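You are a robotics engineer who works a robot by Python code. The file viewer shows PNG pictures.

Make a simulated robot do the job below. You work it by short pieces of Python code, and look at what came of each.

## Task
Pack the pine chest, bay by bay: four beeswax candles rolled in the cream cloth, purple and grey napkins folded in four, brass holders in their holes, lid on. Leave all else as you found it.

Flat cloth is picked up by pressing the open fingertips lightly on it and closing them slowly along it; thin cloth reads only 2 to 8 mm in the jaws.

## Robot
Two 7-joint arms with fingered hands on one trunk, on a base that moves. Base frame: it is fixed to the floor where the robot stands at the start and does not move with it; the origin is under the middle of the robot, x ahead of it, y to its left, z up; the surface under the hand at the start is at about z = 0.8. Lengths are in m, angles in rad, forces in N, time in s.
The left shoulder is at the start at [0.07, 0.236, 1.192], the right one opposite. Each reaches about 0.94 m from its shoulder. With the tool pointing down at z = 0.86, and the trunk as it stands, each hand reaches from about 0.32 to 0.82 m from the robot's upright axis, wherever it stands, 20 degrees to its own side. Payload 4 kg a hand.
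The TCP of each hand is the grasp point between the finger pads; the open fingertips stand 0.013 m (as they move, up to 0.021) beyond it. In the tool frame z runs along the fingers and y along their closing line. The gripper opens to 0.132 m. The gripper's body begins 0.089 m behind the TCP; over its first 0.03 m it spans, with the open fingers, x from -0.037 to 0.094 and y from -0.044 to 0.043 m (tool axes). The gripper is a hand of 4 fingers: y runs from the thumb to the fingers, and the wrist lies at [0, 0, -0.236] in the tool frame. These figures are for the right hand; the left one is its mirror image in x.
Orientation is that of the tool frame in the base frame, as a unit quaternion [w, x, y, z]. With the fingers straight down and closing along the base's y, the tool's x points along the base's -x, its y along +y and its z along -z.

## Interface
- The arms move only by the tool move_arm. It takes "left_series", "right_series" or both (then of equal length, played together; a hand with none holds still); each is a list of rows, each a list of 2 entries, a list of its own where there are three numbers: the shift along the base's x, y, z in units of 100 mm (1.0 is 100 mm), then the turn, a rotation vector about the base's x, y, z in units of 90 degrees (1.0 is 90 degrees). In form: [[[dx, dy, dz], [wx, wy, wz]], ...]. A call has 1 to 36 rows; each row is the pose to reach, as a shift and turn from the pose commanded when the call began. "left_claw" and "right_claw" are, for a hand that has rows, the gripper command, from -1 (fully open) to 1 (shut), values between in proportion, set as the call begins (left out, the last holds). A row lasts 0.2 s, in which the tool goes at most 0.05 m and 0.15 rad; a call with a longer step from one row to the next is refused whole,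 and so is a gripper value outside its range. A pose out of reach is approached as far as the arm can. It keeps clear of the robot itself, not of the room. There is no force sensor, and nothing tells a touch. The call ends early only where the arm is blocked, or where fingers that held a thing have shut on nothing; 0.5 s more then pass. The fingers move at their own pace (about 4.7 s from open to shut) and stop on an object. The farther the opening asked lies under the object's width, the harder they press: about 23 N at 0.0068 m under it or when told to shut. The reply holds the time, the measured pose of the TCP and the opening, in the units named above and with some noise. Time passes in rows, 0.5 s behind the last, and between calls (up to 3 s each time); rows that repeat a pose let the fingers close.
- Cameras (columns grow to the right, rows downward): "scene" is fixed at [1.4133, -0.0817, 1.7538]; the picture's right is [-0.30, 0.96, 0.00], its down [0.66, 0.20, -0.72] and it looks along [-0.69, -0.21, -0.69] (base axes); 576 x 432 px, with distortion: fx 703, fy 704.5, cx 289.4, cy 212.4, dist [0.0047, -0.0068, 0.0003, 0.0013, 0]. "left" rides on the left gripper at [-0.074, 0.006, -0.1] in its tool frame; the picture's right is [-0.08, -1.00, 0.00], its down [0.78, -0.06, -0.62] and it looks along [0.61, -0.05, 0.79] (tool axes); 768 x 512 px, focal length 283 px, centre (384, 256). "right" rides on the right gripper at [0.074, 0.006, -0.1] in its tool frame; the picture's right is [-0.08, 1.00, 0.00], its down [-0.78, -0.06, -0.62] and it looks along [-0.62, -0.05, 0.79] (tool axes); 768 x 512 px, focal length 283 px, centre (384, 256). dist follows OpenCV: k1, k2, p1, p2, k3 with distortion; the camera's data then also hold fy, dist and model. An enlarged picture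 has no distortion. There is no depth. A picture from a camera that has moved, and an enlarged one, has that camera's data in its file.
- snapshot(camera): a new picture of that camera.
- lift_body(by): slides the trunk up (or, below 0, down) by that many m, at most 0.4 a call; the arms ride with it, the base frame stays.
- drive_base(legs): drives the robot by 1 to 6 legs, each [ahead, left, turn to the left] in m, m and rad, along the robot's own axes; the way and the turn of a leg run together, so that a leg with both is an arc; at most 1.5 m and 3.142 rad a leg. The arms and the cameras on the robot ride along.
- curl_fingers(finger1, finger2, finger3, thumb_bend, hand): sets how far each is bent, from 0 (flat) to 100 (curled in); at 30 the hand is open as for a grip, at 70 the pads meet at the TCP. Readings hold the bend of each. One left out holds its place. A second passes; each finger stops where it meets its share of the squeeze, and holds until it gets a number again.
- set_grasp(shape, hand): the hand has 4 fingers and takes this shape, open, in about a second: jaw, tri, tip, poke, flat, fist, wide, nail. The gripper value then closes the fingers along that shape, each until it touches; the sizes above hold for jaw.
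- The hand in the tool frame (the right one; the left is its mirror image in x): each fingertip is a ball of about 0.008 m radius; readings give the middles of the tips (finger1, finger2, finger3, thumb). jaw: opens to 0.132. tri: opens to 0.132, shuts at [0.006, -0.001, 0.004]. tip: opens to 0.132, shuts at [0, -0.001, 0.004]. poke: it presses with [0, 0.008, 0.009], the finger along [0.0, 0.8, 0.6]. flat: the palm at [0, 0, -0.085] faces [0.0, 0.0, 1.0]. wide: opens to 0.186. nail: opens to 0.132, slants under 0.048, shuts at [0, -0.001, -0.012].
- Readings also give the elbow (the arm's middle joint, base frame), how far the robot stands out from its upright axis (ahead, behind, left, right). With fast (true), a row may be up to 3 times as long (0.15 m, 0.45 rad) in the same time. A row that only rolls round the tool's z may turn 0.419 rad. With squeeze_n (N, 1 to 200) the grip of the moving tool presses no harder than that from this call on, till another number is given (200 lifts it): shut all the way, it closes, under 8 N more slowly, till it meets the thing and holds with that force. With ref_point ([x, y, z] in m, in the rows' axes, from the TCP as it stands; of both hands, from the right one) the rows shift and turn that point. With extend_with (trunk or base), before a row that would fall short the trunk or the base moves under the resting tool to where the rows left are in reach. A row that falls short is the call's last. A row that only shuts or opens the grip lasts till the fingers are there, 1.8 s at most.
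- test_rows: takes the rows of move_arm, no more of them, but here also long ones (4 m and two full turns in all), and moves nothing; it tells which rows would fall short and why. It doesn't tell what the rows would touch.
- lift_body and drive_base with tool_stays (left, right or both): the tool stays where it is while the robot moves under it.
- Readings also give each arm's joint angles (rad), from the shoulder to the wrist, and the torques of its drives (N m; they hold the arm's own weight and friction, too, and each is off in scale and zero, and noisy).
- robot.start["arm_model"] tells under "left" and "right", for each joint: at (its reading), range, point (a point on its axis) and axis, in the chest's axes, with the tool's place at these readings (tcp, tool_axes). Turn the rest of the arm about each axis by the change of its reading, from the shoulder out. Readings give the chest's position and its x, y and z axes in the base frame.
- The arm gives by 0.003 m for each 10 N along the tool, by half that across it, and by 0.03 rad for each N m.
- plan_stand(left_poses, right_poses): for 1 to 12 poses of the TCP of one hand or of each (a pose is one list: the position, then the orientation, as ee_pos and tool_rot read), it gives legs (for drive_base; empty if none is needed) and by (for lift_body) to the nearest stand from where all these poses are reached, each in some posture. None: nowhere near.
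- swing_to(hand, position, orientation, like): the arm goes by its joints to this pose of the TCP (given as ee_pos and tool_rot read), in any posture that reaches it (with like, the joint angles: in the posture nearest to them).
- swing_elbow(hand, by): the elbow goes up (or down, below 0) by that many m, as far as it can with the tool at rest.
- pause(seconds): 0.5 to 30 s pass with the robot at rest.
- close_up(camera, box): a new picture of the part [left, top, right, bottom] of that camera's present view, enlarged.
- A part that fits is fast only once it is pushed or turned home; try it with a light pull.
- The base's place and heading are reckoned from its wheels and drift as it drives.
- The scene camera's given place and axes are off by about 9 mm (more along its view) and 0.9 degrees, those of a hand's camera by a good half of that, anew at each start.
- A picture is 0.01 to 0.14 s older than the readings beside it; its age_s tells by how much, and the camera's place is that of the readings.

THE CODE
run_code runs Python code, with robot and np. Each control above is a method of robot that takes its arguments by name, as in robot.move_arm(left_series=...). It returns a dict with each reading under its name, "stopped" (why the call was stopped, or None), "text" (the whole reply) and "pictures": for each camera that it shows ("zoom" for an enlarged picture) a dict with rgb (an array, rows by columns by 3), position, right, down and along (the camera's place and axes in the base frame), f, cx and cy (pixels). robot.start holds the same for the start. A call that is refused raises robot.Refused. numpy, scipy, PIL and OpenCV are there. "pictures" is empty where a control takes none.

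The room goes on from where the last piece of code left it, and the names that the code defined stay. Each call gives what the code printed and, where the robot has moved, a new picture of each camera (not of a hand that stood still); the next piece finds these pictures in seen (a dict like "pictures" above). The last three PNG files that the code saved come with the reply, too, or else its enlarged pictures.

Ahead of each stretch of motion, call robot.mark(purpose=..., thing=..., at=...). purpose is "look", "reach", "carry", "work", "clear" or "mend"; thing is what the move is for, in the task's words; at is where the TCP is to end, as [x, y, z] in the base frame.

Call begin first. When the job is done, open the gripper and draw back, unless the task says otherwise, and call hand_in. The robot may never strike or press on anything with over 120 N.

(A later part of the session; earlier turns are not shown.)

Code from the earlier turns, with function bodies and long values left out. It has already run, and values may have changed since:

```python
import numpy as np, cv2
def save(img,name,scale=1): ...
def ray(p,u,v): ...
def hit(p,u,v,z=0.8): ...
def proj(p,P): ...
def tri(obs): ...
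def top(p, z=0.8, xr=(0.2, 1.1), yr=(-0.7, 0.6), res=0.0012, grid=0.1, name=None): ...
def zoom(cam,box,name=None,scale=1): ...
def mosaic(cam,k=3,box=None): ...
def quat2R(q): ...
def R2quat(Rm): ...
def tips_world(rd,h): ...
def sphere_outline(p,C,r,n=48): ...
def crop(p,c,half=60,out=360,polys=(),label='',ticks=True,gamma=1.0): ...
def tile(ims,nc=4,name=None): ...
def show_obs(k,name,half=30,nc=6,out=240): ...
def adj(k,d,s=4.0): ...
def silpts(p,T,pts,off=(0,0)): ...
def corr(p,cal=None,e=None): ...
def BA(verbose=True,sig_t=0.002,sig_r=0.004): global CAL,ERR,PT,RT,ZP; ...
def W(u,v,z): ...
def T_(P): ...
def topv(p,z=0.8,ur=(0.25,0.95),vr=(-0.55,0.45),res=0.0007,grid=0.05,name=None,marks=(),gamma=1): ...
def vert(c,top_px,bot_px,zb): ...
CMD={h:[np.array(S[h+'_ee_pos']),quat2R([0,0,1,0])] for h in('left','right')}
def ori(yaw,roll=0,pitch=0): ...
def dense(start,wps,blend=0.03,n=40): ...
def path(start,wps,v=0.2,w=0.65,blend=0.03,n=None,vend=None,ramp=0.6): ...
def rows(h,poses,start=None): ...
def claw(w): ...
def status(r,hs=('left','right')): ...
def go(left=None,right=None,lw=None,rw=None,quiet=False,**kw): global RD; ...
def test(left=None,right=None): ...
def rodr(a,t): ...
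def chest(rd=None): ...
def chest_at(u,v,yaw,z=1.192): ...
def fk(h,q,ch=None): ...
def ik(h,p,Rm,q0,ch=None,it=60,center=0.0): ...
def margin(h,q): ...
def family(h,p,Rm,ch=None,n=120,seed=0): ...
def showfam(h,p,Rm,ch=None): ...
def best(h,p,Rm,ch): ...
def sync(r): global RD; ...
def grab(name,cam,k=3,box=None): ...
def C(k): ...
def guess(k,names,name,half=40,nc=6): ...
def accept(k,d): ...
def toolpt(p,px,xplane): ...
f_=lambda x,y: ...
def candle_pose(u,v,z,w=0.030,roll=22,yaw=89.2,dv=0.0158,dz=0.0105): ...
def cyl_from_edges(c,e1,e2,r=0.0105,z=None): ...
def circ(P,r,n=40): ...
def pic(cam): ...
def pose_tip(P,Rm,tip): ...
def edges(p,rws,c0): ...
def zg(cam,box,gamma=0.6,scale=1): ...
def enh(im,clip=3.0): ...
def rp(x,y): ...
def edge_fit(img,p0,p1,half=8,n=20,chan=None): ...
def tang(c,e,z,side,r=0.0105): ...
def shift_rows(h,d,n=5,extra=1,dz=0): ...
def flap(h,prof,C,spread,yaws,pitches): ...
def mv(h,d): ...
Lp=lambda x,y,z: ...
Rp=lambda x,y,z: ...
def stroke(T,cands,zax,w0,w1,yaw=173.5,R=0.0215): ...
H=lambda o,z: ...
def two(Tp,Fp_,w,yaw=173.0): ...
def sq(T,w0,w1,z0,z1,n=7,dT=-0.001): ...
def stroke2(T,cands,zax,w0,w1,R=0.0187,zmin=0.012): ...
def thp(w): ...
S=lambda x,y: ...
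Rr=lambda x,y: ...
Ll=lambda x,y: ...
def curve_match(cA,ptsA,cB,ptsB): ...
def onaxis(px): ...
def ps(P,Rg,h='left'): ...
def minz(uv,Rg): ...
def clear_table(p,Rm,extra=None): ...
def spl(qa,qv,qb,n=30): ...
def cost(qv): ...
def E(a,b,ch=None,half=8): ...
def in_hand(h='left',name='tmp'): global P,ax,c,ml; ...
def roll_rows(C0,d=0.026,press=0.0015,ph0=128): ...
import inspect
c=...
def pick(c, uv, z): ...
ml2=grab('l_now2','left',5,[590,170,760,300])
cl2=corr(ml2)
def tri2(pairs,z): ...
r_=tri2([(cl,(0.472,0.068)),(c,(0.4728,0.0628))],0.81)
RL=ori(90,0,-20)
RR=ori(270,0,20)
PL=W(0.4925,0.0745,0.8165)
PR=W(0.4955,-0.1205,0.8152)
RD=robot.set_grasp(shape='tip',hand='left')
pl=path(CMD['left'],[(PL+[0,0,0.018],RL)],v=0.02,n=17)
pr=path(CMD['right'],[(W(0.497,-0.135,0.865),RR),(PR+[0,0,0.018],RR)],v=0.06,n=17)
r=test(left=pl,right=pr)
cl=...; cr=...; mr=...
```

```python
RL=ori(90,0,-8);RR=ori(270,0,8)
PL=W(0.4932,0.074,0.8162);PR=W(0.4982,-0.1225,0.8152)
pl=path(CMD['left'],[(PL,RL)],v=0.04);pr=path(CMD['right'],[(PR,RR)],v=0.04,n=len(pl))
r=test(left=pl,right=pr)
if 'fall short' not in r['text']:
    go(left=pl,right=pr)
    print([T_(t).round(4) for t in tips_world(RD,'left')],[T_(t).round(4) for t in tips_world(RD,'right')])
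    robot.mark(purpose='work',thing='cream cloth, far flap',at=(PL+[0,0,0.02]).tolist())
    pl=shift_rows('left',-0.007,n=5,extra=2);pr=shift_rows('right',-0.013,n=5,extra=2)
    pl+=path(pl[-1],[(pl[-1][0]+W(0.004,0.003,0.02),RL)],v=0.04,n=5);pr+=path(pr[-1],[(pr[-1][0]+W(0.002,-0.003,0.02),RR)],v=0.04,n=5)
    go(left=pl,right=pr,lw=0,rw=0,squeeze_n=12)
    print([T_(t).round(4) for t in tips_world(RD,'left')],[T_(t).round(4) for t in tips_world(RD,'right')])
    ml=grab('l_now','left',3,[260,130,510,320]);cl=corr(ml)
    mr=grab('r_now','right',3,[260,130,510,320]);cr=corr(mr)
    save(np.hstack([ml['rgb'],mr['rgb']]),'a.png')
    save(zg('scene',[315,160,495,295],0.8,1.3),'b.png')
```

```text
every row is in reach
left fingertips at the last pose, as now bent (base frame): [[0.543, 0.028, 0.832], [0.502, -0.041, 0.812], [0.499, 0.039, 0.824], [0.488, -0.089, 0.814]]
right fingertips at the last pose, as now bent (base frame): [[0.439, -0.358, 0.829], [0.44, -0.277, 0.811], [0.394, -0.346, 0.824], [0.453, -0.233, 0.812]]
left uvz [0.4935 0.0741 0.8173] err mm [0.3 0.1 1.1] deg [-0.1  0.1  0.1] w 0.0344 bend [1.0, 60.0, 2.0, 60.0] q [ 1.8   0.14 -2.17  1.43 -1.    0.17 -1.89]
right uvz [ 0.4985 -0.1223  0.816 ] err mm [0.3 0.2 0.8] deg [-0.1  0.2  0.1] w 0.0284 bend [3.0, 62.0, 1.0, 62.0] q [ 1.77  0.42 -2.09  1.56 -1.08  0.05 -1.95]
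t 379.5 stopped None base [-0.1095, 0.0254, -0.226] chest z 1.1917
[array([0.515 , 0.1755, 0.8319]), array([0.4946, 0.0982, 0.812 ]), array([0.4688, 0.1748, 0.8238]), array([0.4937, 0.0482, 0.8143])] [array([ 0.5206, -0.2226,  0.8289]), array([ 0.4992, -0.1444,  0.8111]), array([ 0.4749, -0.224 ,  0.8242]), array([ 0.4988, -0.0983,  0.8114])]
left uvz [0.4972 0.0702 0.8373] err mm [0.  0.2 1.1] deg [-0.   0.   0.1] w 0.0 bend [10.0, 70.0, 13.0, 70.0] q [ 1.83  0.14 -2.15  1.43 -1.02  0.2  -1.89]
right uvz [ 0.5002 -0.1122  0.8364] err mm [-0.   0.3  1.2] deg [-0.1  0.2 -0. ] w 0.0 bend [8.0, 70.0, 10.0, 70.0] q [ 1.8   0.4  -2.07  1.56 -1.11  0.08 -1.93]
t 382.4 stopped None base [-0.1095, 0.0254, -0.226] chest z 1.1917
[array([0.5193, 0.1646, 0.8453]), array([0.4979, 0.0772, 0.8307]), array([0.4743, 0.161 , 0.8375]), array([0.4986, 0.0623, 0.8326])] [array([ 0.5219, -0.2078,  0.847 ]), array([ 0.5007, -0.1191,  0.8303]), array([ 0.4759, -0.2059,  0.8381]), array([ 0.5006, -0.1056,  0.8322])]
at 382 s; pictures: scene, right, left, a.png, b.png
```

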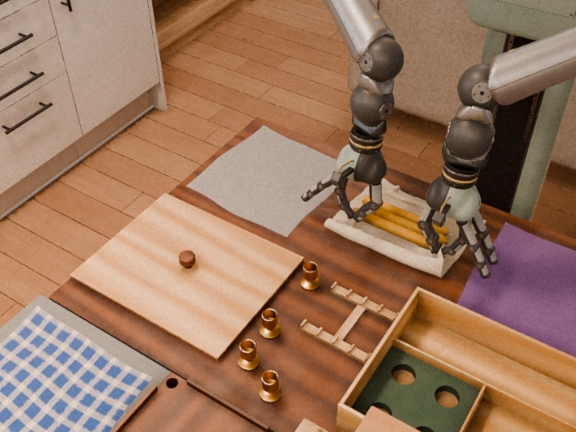

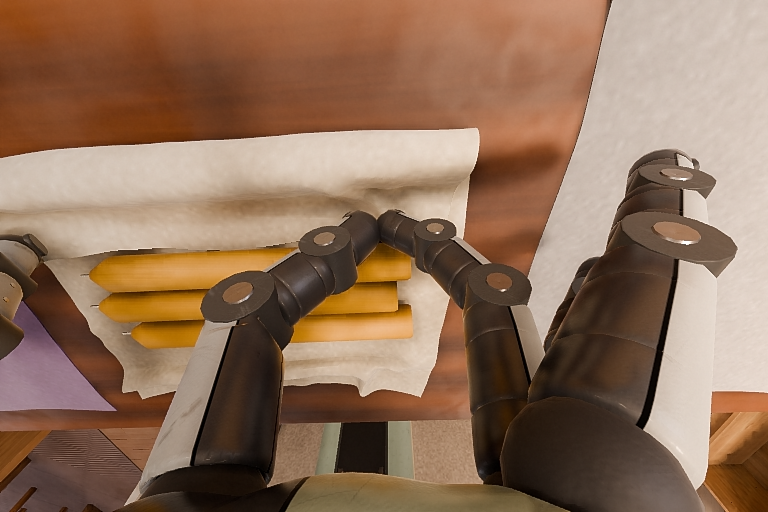

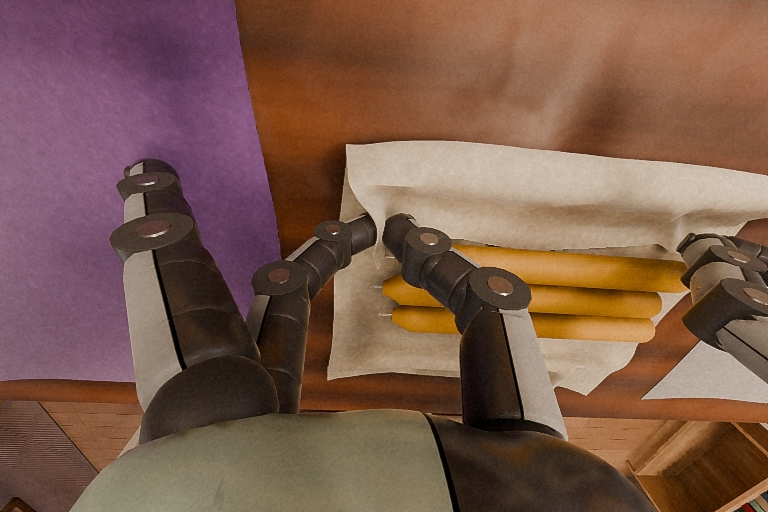

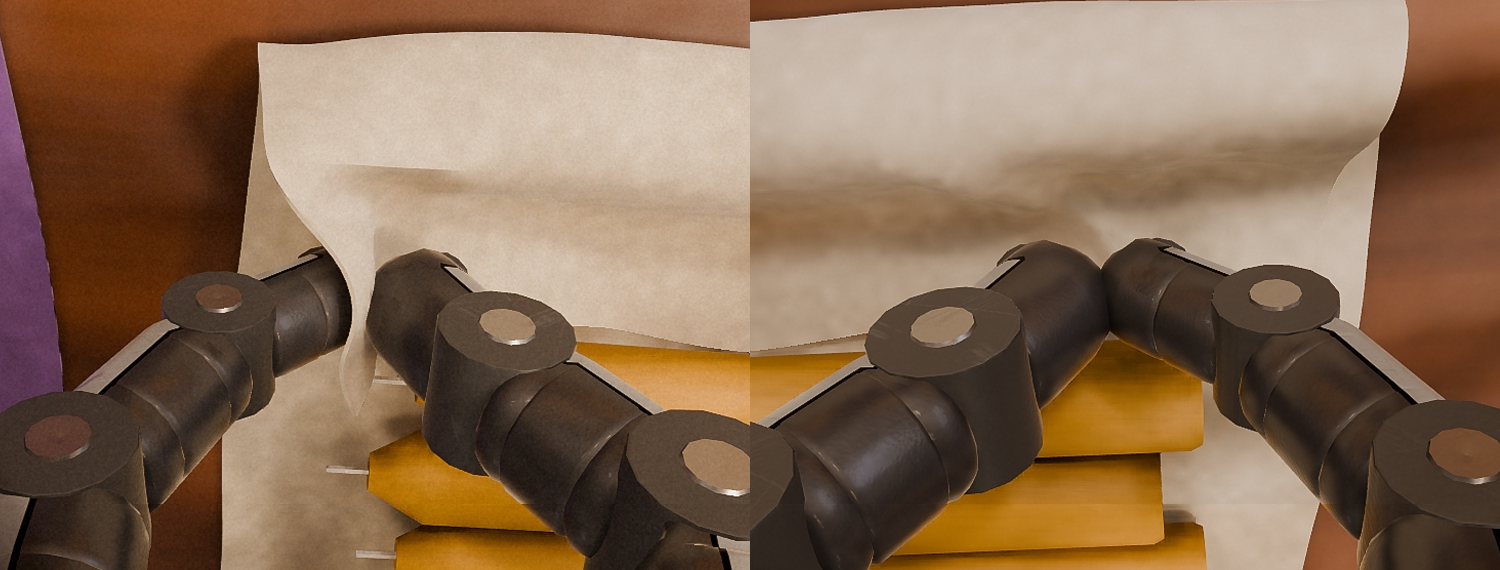

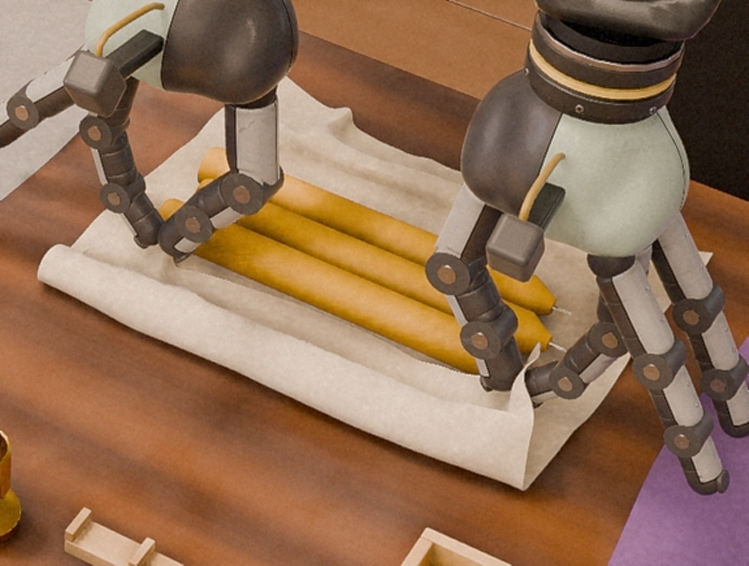

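```python
a=zg('left',[640,170,768,290],0.9);b=zg('scene',[320,190,390,245],0.9);d=zg('right',[330,170,480,270],0.9)
save(a,'a.png');save(b,'b.png');save(d,'c.png')
```

```text
at 382 s; pictures: a.png, b.png, c.png
```

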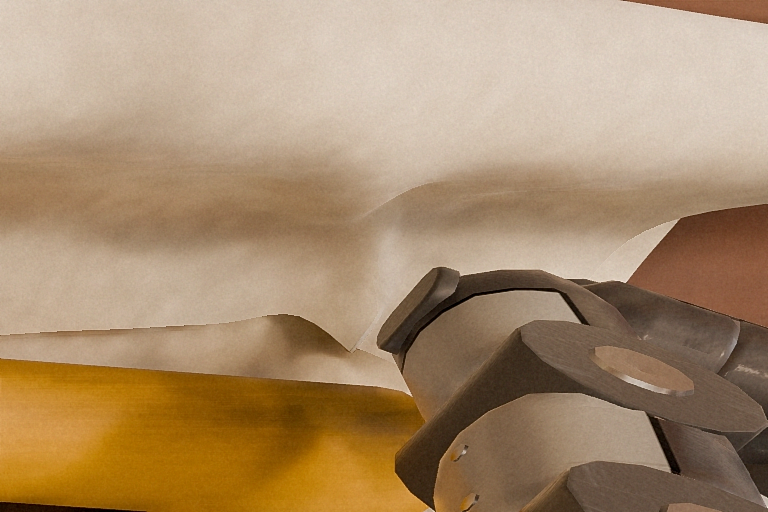

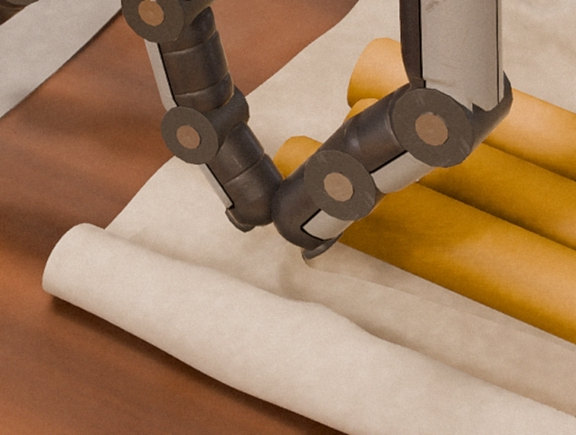

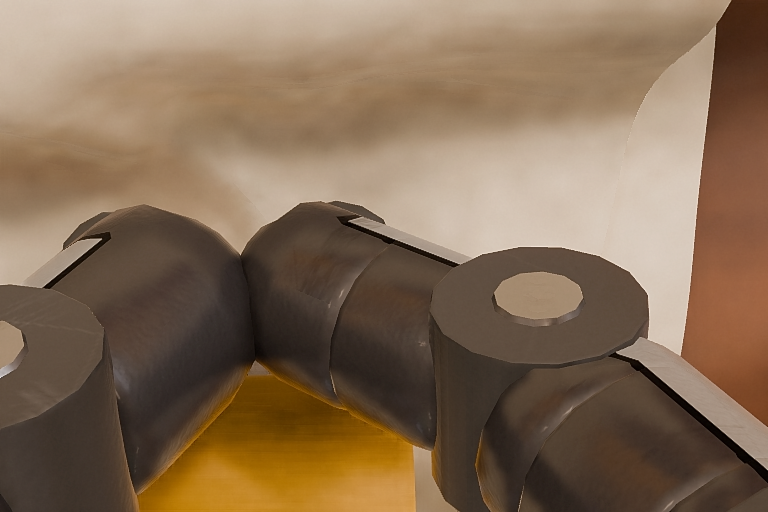

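```python
PR=W(0.4992,-0.1215,0.8127)
robot.mark(purpose='mend',thing='cream cloth, far flap right corner',at=PR.tolist())
pr=path(CMD['right'],[(PR+[0,0,0.018],RR,0.004),(PR,RR)],v=0.025)
go(right=pr,rw=0.028)
print([T_(t).round(4) for t in tips_world(RD,'right')])
z1=zg('right',[280,130,500,290],0.9)
robot.mark(purpose='work',thing='cream cloth, far flap',at=(PR+[0,0,0.02]).tolist())
pr=shift_rows('right',-0.013,n=5,extra=2)
pr+=path(pr[-1],[(pr[-1][0]+W(0.001,-0.003,0.021),RR)],v=0.04,n=5)
go(right=pr,rw=0,squeeze_n=12)
print([T_(t).round(4) for t in tips_world(RD,'right')])
save(np.hstack([z1,zg('right',[280,130,500,290],0.9)]),'a.png')
save(zg('scene',[315,160,495,295],0.8,1.3),'b.png')
```

```text
right uvz [ 0.4996 -0.1216  0.8152] err mm [ 0.4 -0.1  2.5] deg [-0.1  0.1  0.1] w 0.028 bend [1.0, 62.0, 2.0, 62.0] q [ 1.76  0.42 -2.09  1.55 -1.08  0.05 -1.95]
t 385.4 stopped None base [-0.1095, 0.0254, -0.226] chest z 1.1918
[array([ 0.5211, -0.2244,  0.8305]), array([ 0.5007, -0.1433,  0.8104]), array([ 0.4757, -0.2229,  0.8218]), array([ 0.5003, -0.0989,  0.8114])]
right uvz [ 0.5007 -0.1116  0.8347] err mm [ 0.5 -0.1  1. ] deg [-0.1  0.2  0.1] w 0.0 bend [19.0, 70.0, 17.0, 70.0] q [ 1.8   0.4  -2.09  1.56 -1.1   0.09 -1.93]
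t 388.3 stopped None base [-0.1095, 0.0254, -0.226] chest z 1.1921
[array([ 0.5229, -0.1969,  0.8382]), array([ 0.5008, -0.1203,  0.8278]), array([ 0.478 , -0.1994,  0.8319]), array([ 0.5016, -0.1038,  0.8308])]
at 388 s; pictures: scene, a.png, b.png
```

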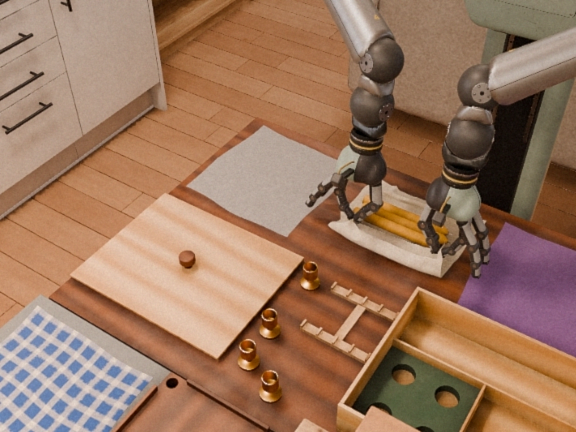

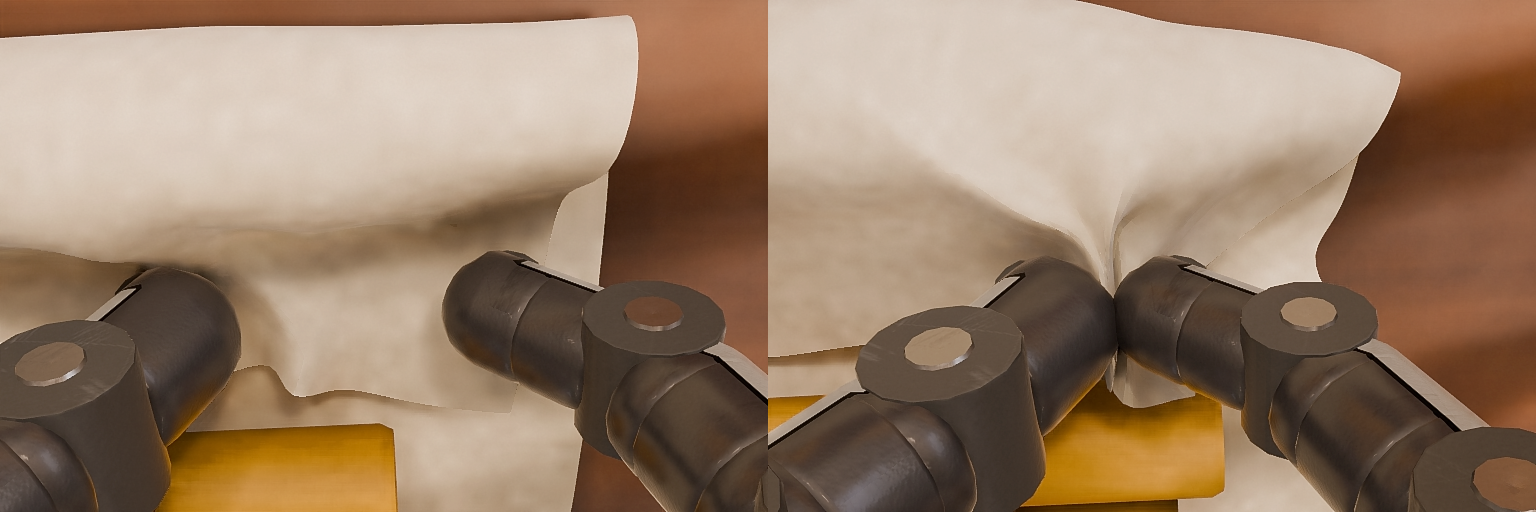

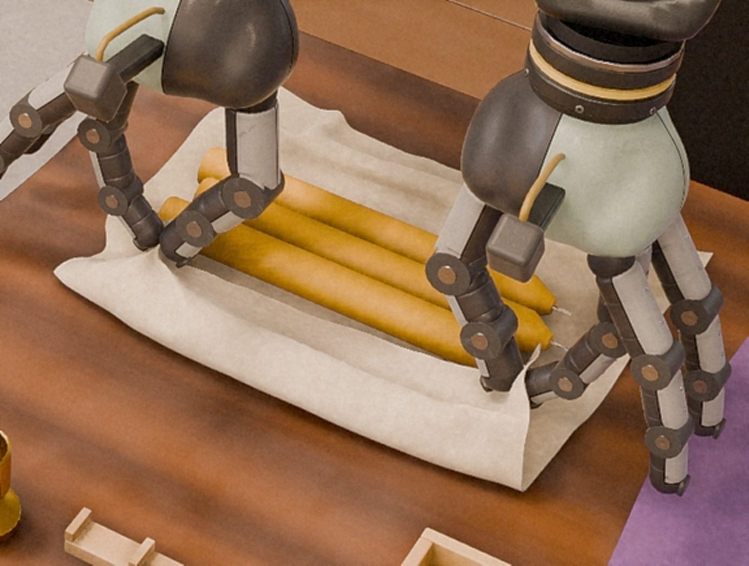

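```python
save(zg('left',[590,140,768,340],0.9),'a.png');save(zg('scene',[320,180,400,255],0.9,1.4),'b.png');save(zg('right',[300,110,520,420],0.9,1.3),'c.png')
```

```text
at 388 s; pictures: a.png, b.png, c.png
```

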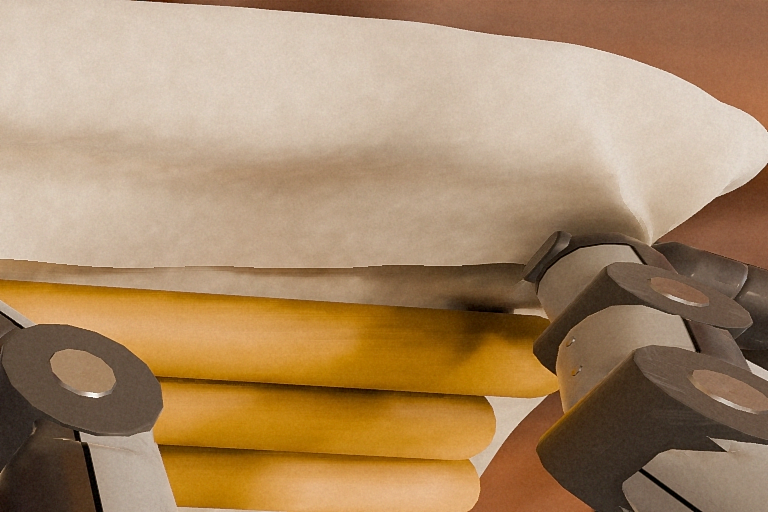

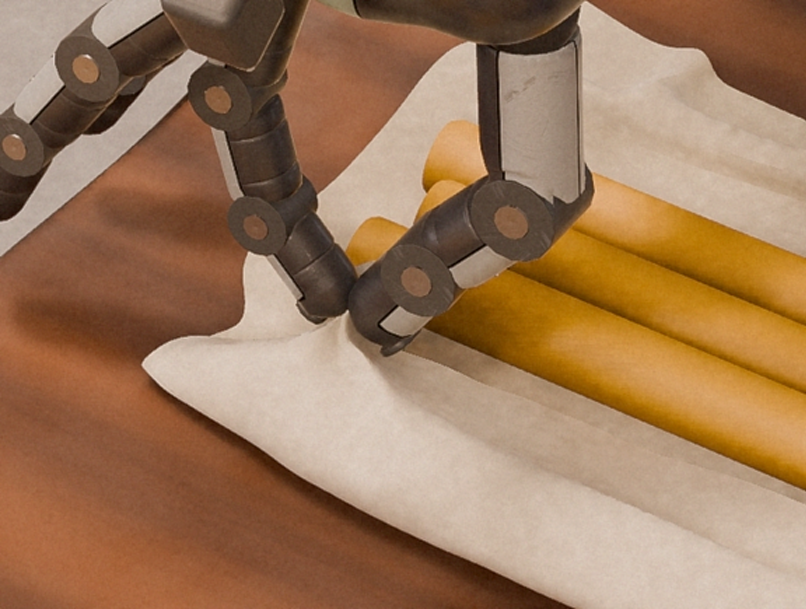

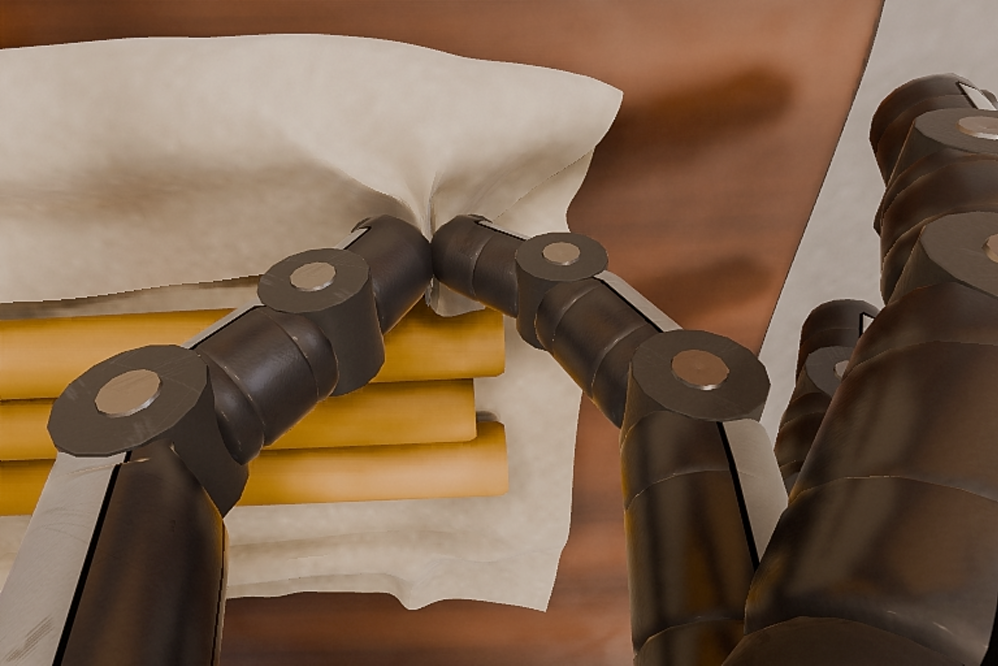

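```python
robot.mark(purpose='work',thing='cream cloth, far flap',at=mv('right',(0,-0.004,0.012))[0].tolist())
pl=path(CMD['left'],[mv('left',(0,0.002,0.012))],v=0.025);pr=path(CMD['right'],[mv('right',(0,-0.004,0.012))],v=0.025,n=len(pl))
go(left=pl,right=pr)
print([T_(t).round(4) for t in tips_world(RD,'right')])
save(zg('left',[590,140,768,340],0.9),'a.png');save(zg('scene',[320,180,400,255],0.9,1.4),'b.png');save(zg('right',[300,110,520,420],0.9,1.3),'c.png')
```

```text
left uvz [0.4968 0.072  0.8493] err mm [-0.4  0.   1.1] deg [-0.   0.   0.1] w 0.0 bend [27.0, 70.0, 27.0, 70.0] q [ 1.85  0.15 -2.14  1.44 -1.03  0.21 -1.89]
right uvz [ 0.5009 -0.1158  0.8467] err mm [ 0.7 -0.3  1. ] deg [ 0.   0.2 -0. ] w 0.0 bend [27.0, 70.0, 27.0, 70.0] q [ 1.82  0.41 -2.08  1.57 -1.12  0.1  -1.93]
t 389.8 stopped None base [-0.1095, 0.0254, -0.226] chest z 1.1921
[array([ 0.5245, -0.1928,  0.8468]), array([ 0.5011, -0.1245,  0.8397]), array([ 0.4791, -0.1935,  0.8416]), array([ 0.5019, -0.108 ,  0.8428])]
at 390 s; pictures: scene, right, left, a.png, b.png, c.png
```

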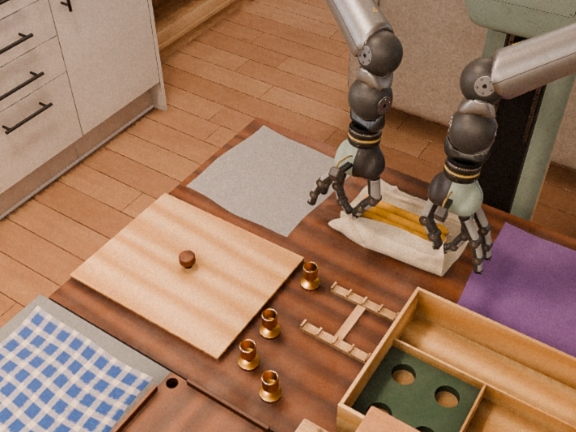

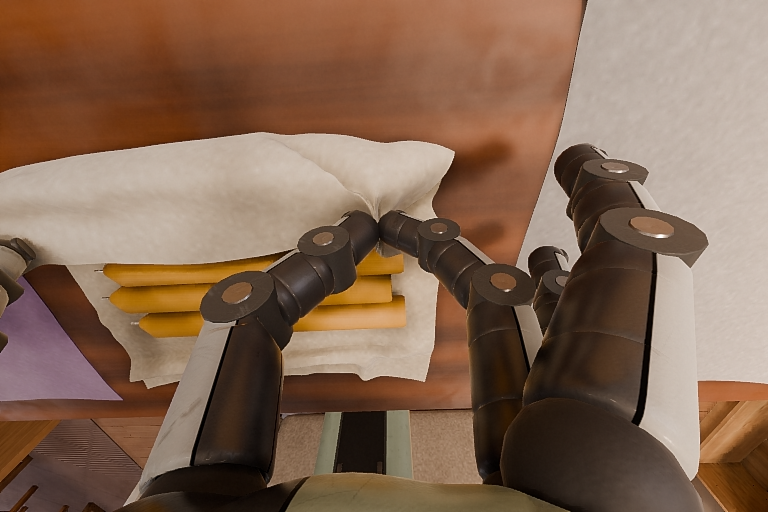

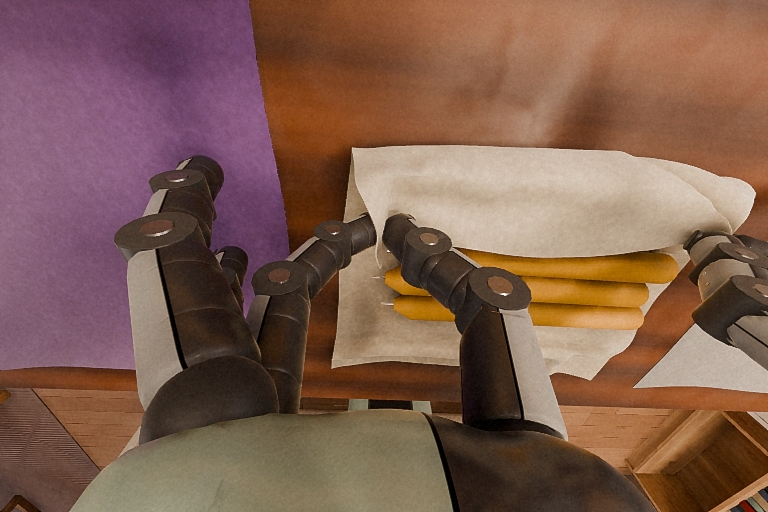

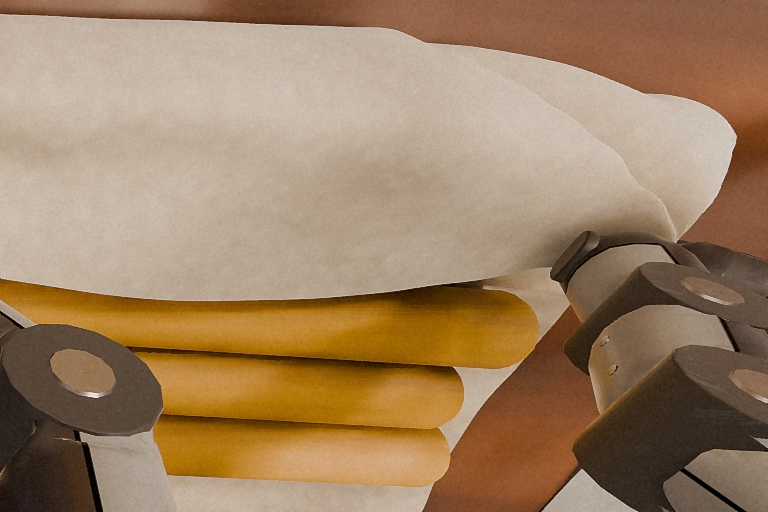

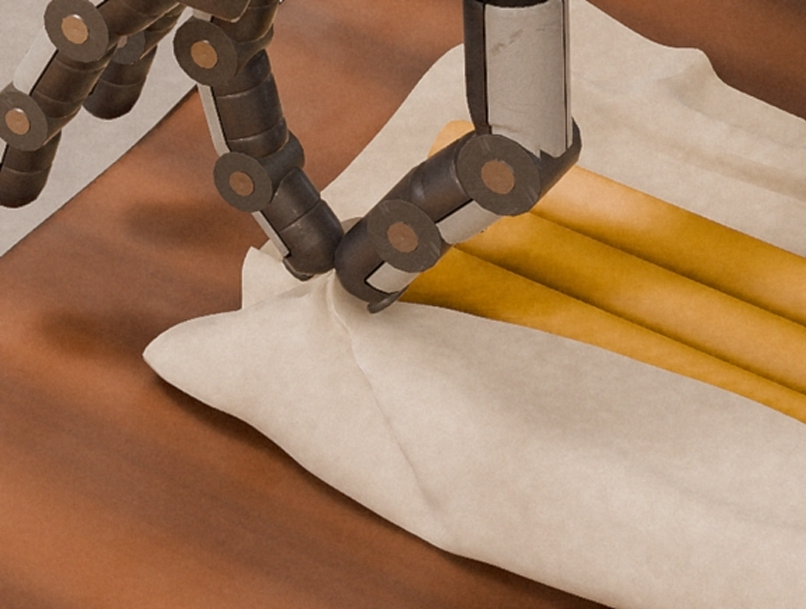

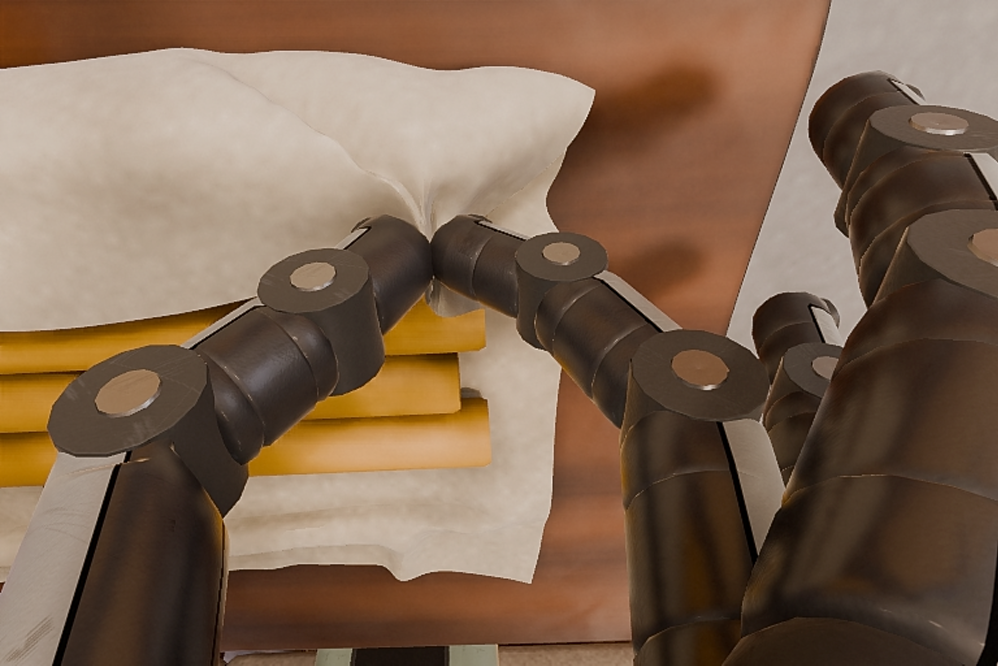

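```python
tl=mv('left',(-0.058,0.0,-0.001));tr=mv('right',(-0.060,-0.002,0.0))
robot.mark(purpose='work',thing='cream cloth, fold far flap over the candles',at=tr[0].tolist())
pl=path(CMD['left'],[tl],v=0.028);pr=path(CMD['right'],[tr],v=0.028,n=len(pl))
r=test(left=pl,right=pr)
if 'fall short' not in r['text']:
    go(left=pl,right=pr)
    ms=grab('s_now','scene',3);c=corr(ms)
    save(topv(c,0.8115,(0.28,0.60),(-0.2,0.16),0.0004,0.02),'a.png')
    save(zg('scene',[315,160,495,295],0.8,1.3),'b.png')
```

```text
every row is in reach
left fingertips at the last pose, as now bent (base frame): [[0.486, 0.017, 0.847], [0.445, -0.045, 0.841], [0.442, 0.029, 0.841], [0.441, -0.059, 0.843]]
right fingertips at the last pose, as now bent (base frame): [[0.392, -0.315, 0.847], [0.39, -0.243, 0.84], [0.348, -0.304, 0.84], [0.394, -0.227, 0.842]]
left uvz [0.439  0.0726 0.8483] err mm [-0.2  0.6  1.1] deg [-0.   0.   0.1] w 0.0 bend [27.0, 70.0, 27.0, 70.0] q [ 1.88  0.23 -2.1   1.69 -1.05  0.1  -1.75]
right uvz [ 0.4409 -0.117   0.8469] err mm [0.7 0.5 1.2] deg [-0.1  0.1  0.1] w 0.0 bend [27.0, 70.0, 27.0, 70.0] q [ 1.84  0.49 -2.05  1.82 -1.14  0.01 -1.78]
t 392.9 stopped None base [-0.1095, 0.0254, -0.226] chest z 1.1921
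at 393 s; pictures: scene, right, left, a.png, b.png
```

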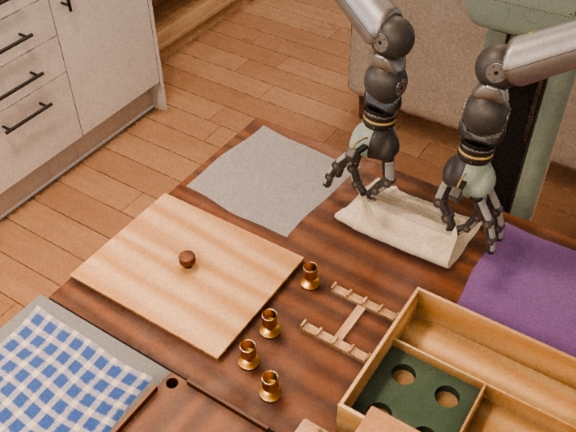

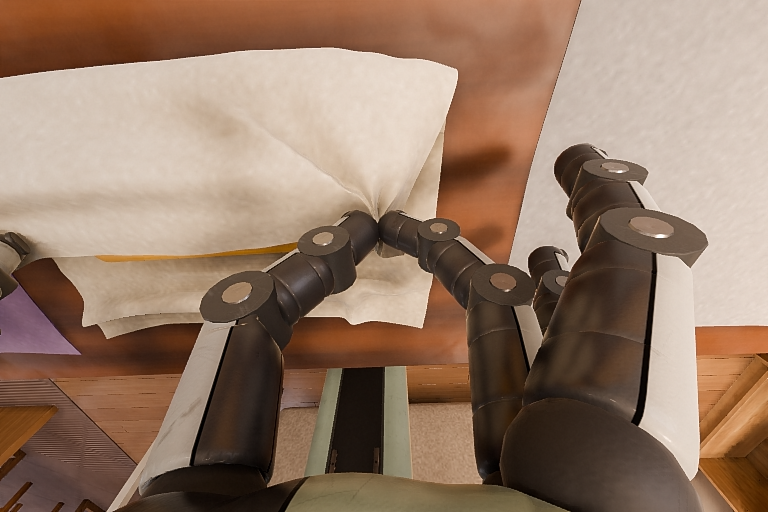

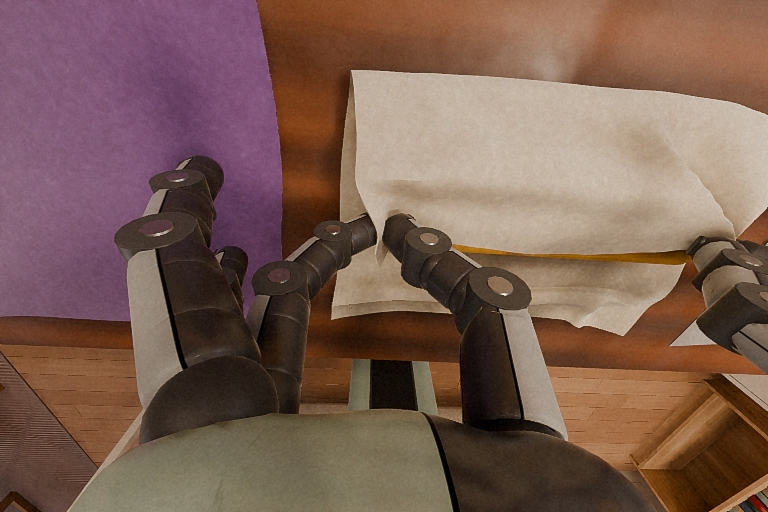

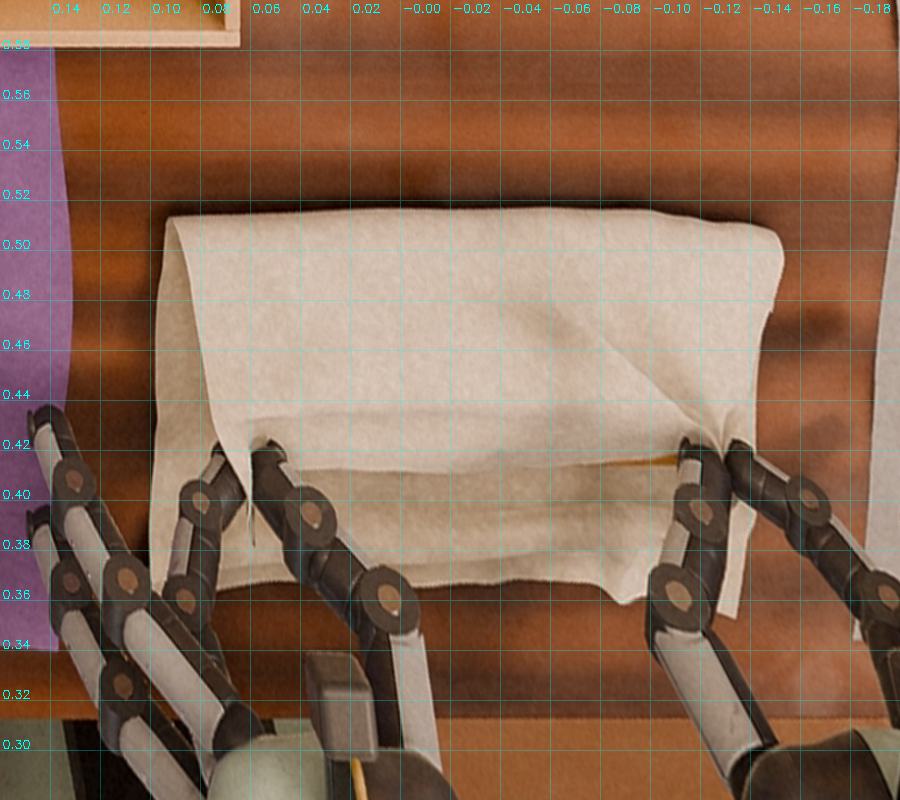

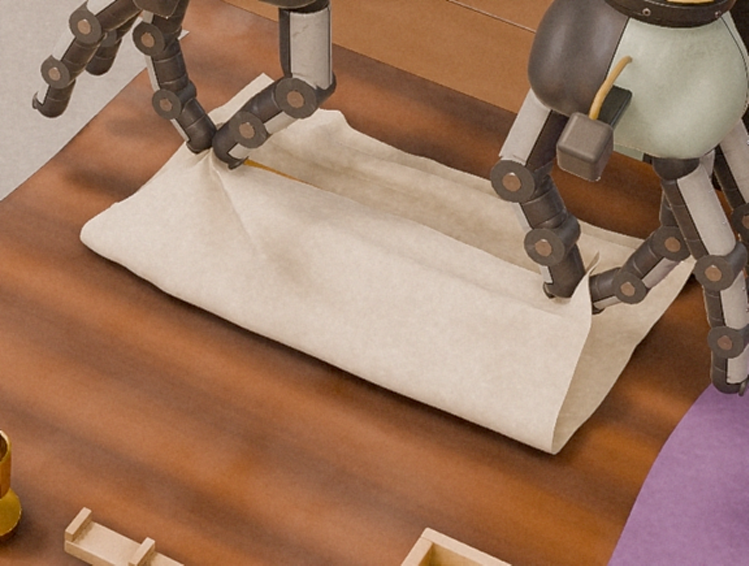

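```python
tl=mv('left',(-0.011,0.0,-0.005));tr=mv('right',(-0.012,-0.002,-0.004))
robot.mark(purpose='work',thing='cream cloth, fold far flap over the candles',at=tr[0].tolist())
pl=path(CMD['left'],[tl],v=0.02);pr=path(CMD['right'],[tr],v=0.02,n=len(pl))
go(left=pl,right=pr)
ms=grab('s_now','scene',3);c=corr(ms)
a=topv(c,0.8115,(0.32,0.56),(-0.2,0.16),0.0004,0.02)
robot.mark(purpose='clear',thing='cream cloth',at=mv('right',(0,0,0.03))[0].tolist())
pl=[CMD['left']]*3+path(CMD['left'],[mv('left',(0,0,0.03))],v=0.06);pr=[CMD['right']]*3+path(CMD['right'],[mv('right',(0,0,0.03))],v=0.06)
go(left=pl,right=pr,lw=0.035,rw=0.035)
ms=grab('s_now','scene',3);c=corr(ms)
save(np.vstack([a,topv(c,0.8115,(0.32,0.56),(-0.2,0.16),0.0004,0.02)]),'a.png')
save(zg('scene',[315,160,495,295],0.8,1.3),'b.png')
```

```text
left uvz [0.4282 0.0723 0.843 ] err mm [0.  0.3 0.8] deg [-0.   0.   0.1] w 0.0 bend [27.0, 70.0, 27.0, 70.0] q [ 1.87  0.24 -2.1   1.73 -1.05  0.08 -1.72]
right uvz [ 0.4283 -0.1196  0.842 ] err mm [ 0.1 -0.1  0.3] deg [-0.1  0.1  0.1] w 0.0 bend [27.0, 70.0, 27.0, 70.0] q [ 1.84  0.51 -2.05  1.87 -1.14 -0.02 -1.76]
t 394.8 stopped None base [-0.1095, 0.0254, -0.226] chest z 1.1921
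left uvz [0.4285 0.072  0.873 ] err mm [ 0.3 -0.   0.8] deg [-0.   0.   0.1] w 0.0368 bend [1.0, 59.0, 1.0, 59.0] q [ 1.92  0.25 -2.07  1.75 -1.09  0.12 -1.72]
right uvz [ 0.4283 -0.1195  0.8725] err mm [0.1 0.  0.8] deg [-0.1  0.1  0.1] w 0.0356 bend [2.0, 59.0, 5.0, 59.0] q [ 1.89  0.52 -2.02  1.89 -1.19  0.03 -1.75]
t 397.7 stopped None base [-0.1095, 0.0254, -0.226] chest z 1.1921
at 398 s; pictures: scene, right, left, a.png, b.png
```

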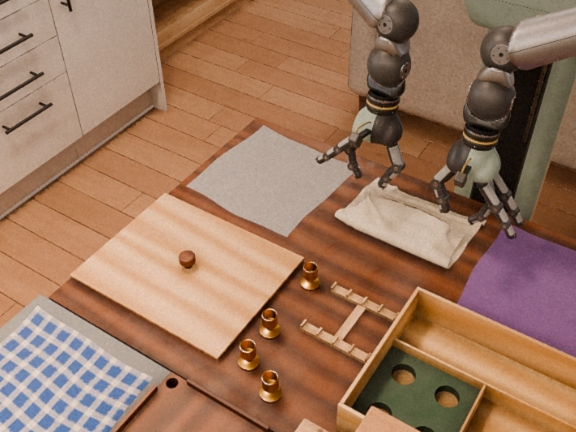

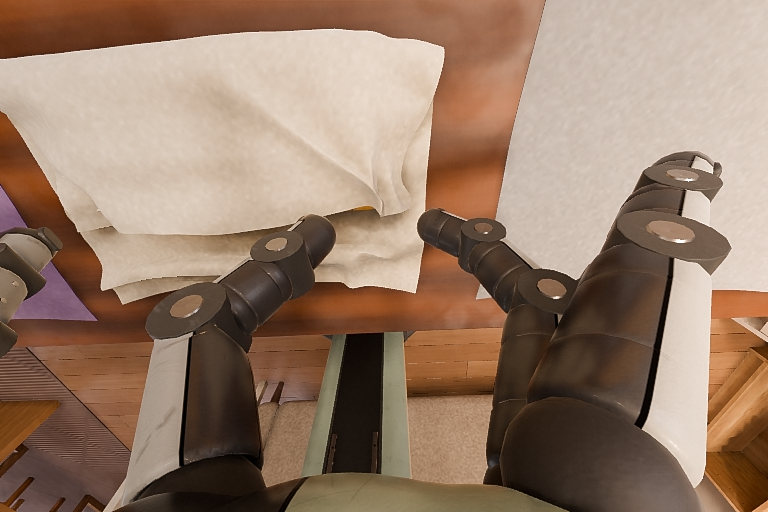

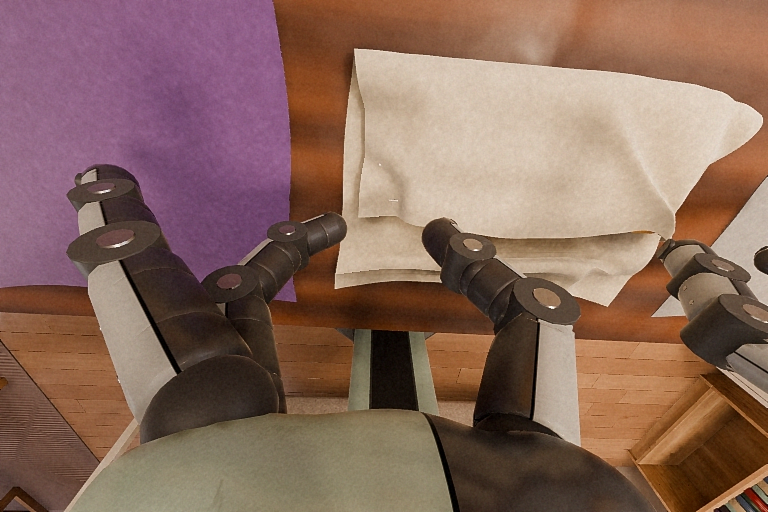

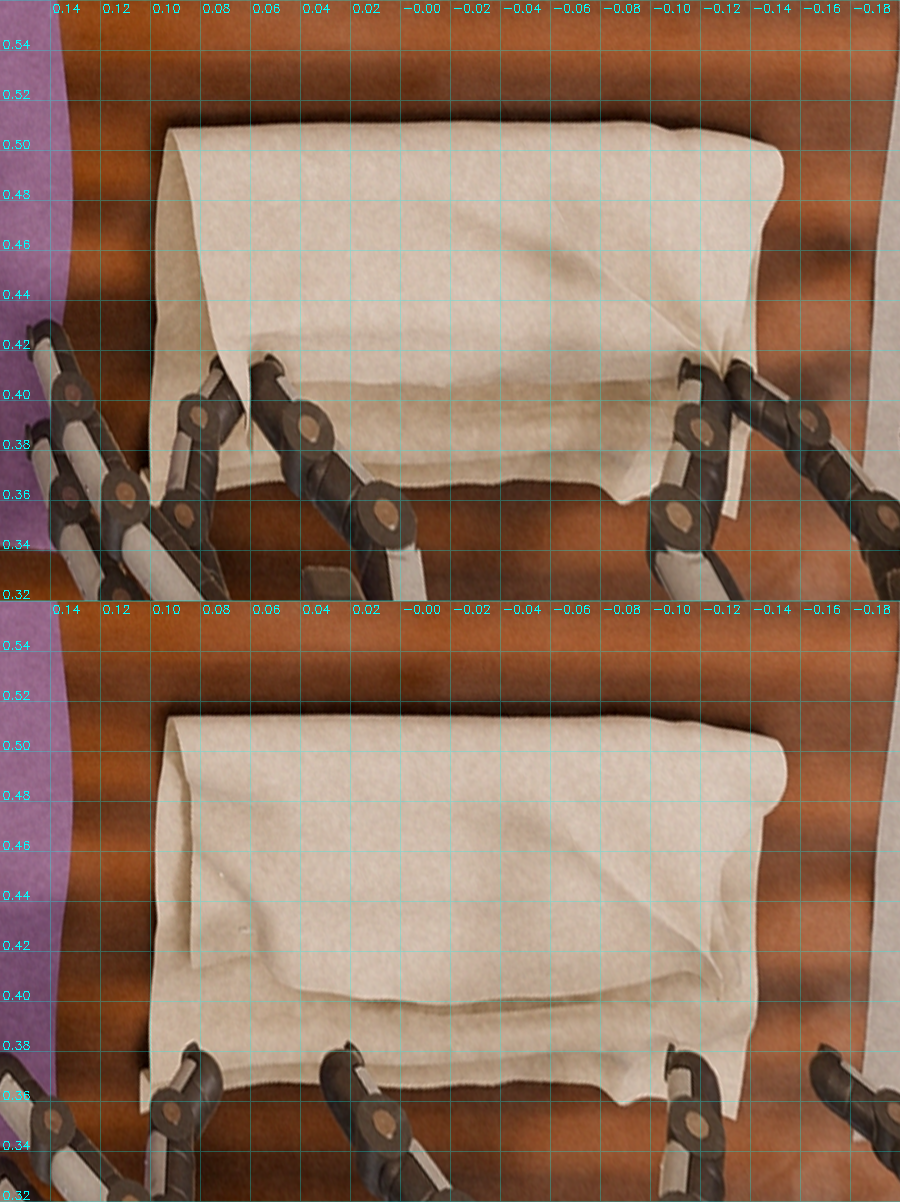

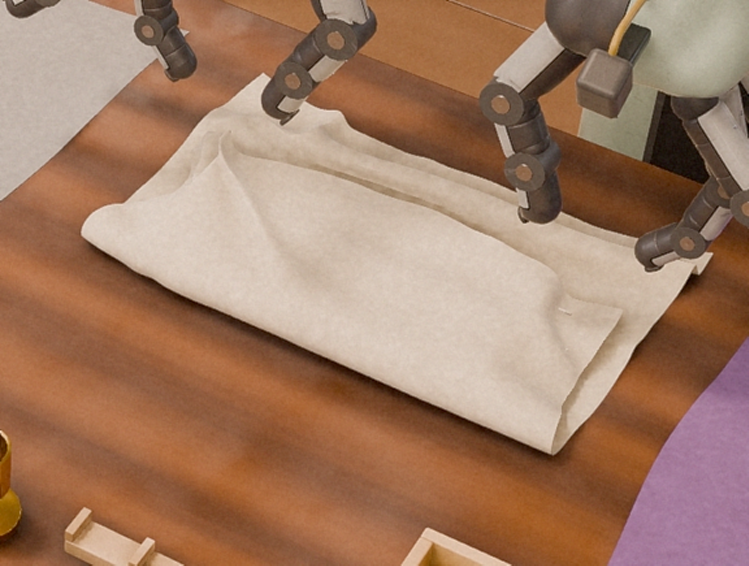

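```python
ml=grab('l_now','left',4,[320,190,660,330]);cl=corr(ml)
mr=grab('r_now','right',4,[80,190,440,330]);cr=corr(mr)
save(np.vstack([topv(cl,0.801,(0.30,0.44),(-0.16,0.13),0.00025,0.02,gamma=1.3),topv(cr,0.801,(0.30,0.44),(-0.16,0.13),0.00025,0.02,gamma=1.3)]),'a.png')
save(topv(c,0.801,(0.30,0.44),(-0.16,0.13),0.00025,0.02,gamma=1.3),'b.png')
save(np.vstack([zg('right',[85,235,175,310],1.2)[:512,:614],zg('left',[570,235,660,310],1.2)[:512,:614]]),'c.png')
```

```text
at 398 s; pictures: a.png, b.png, c.png
```

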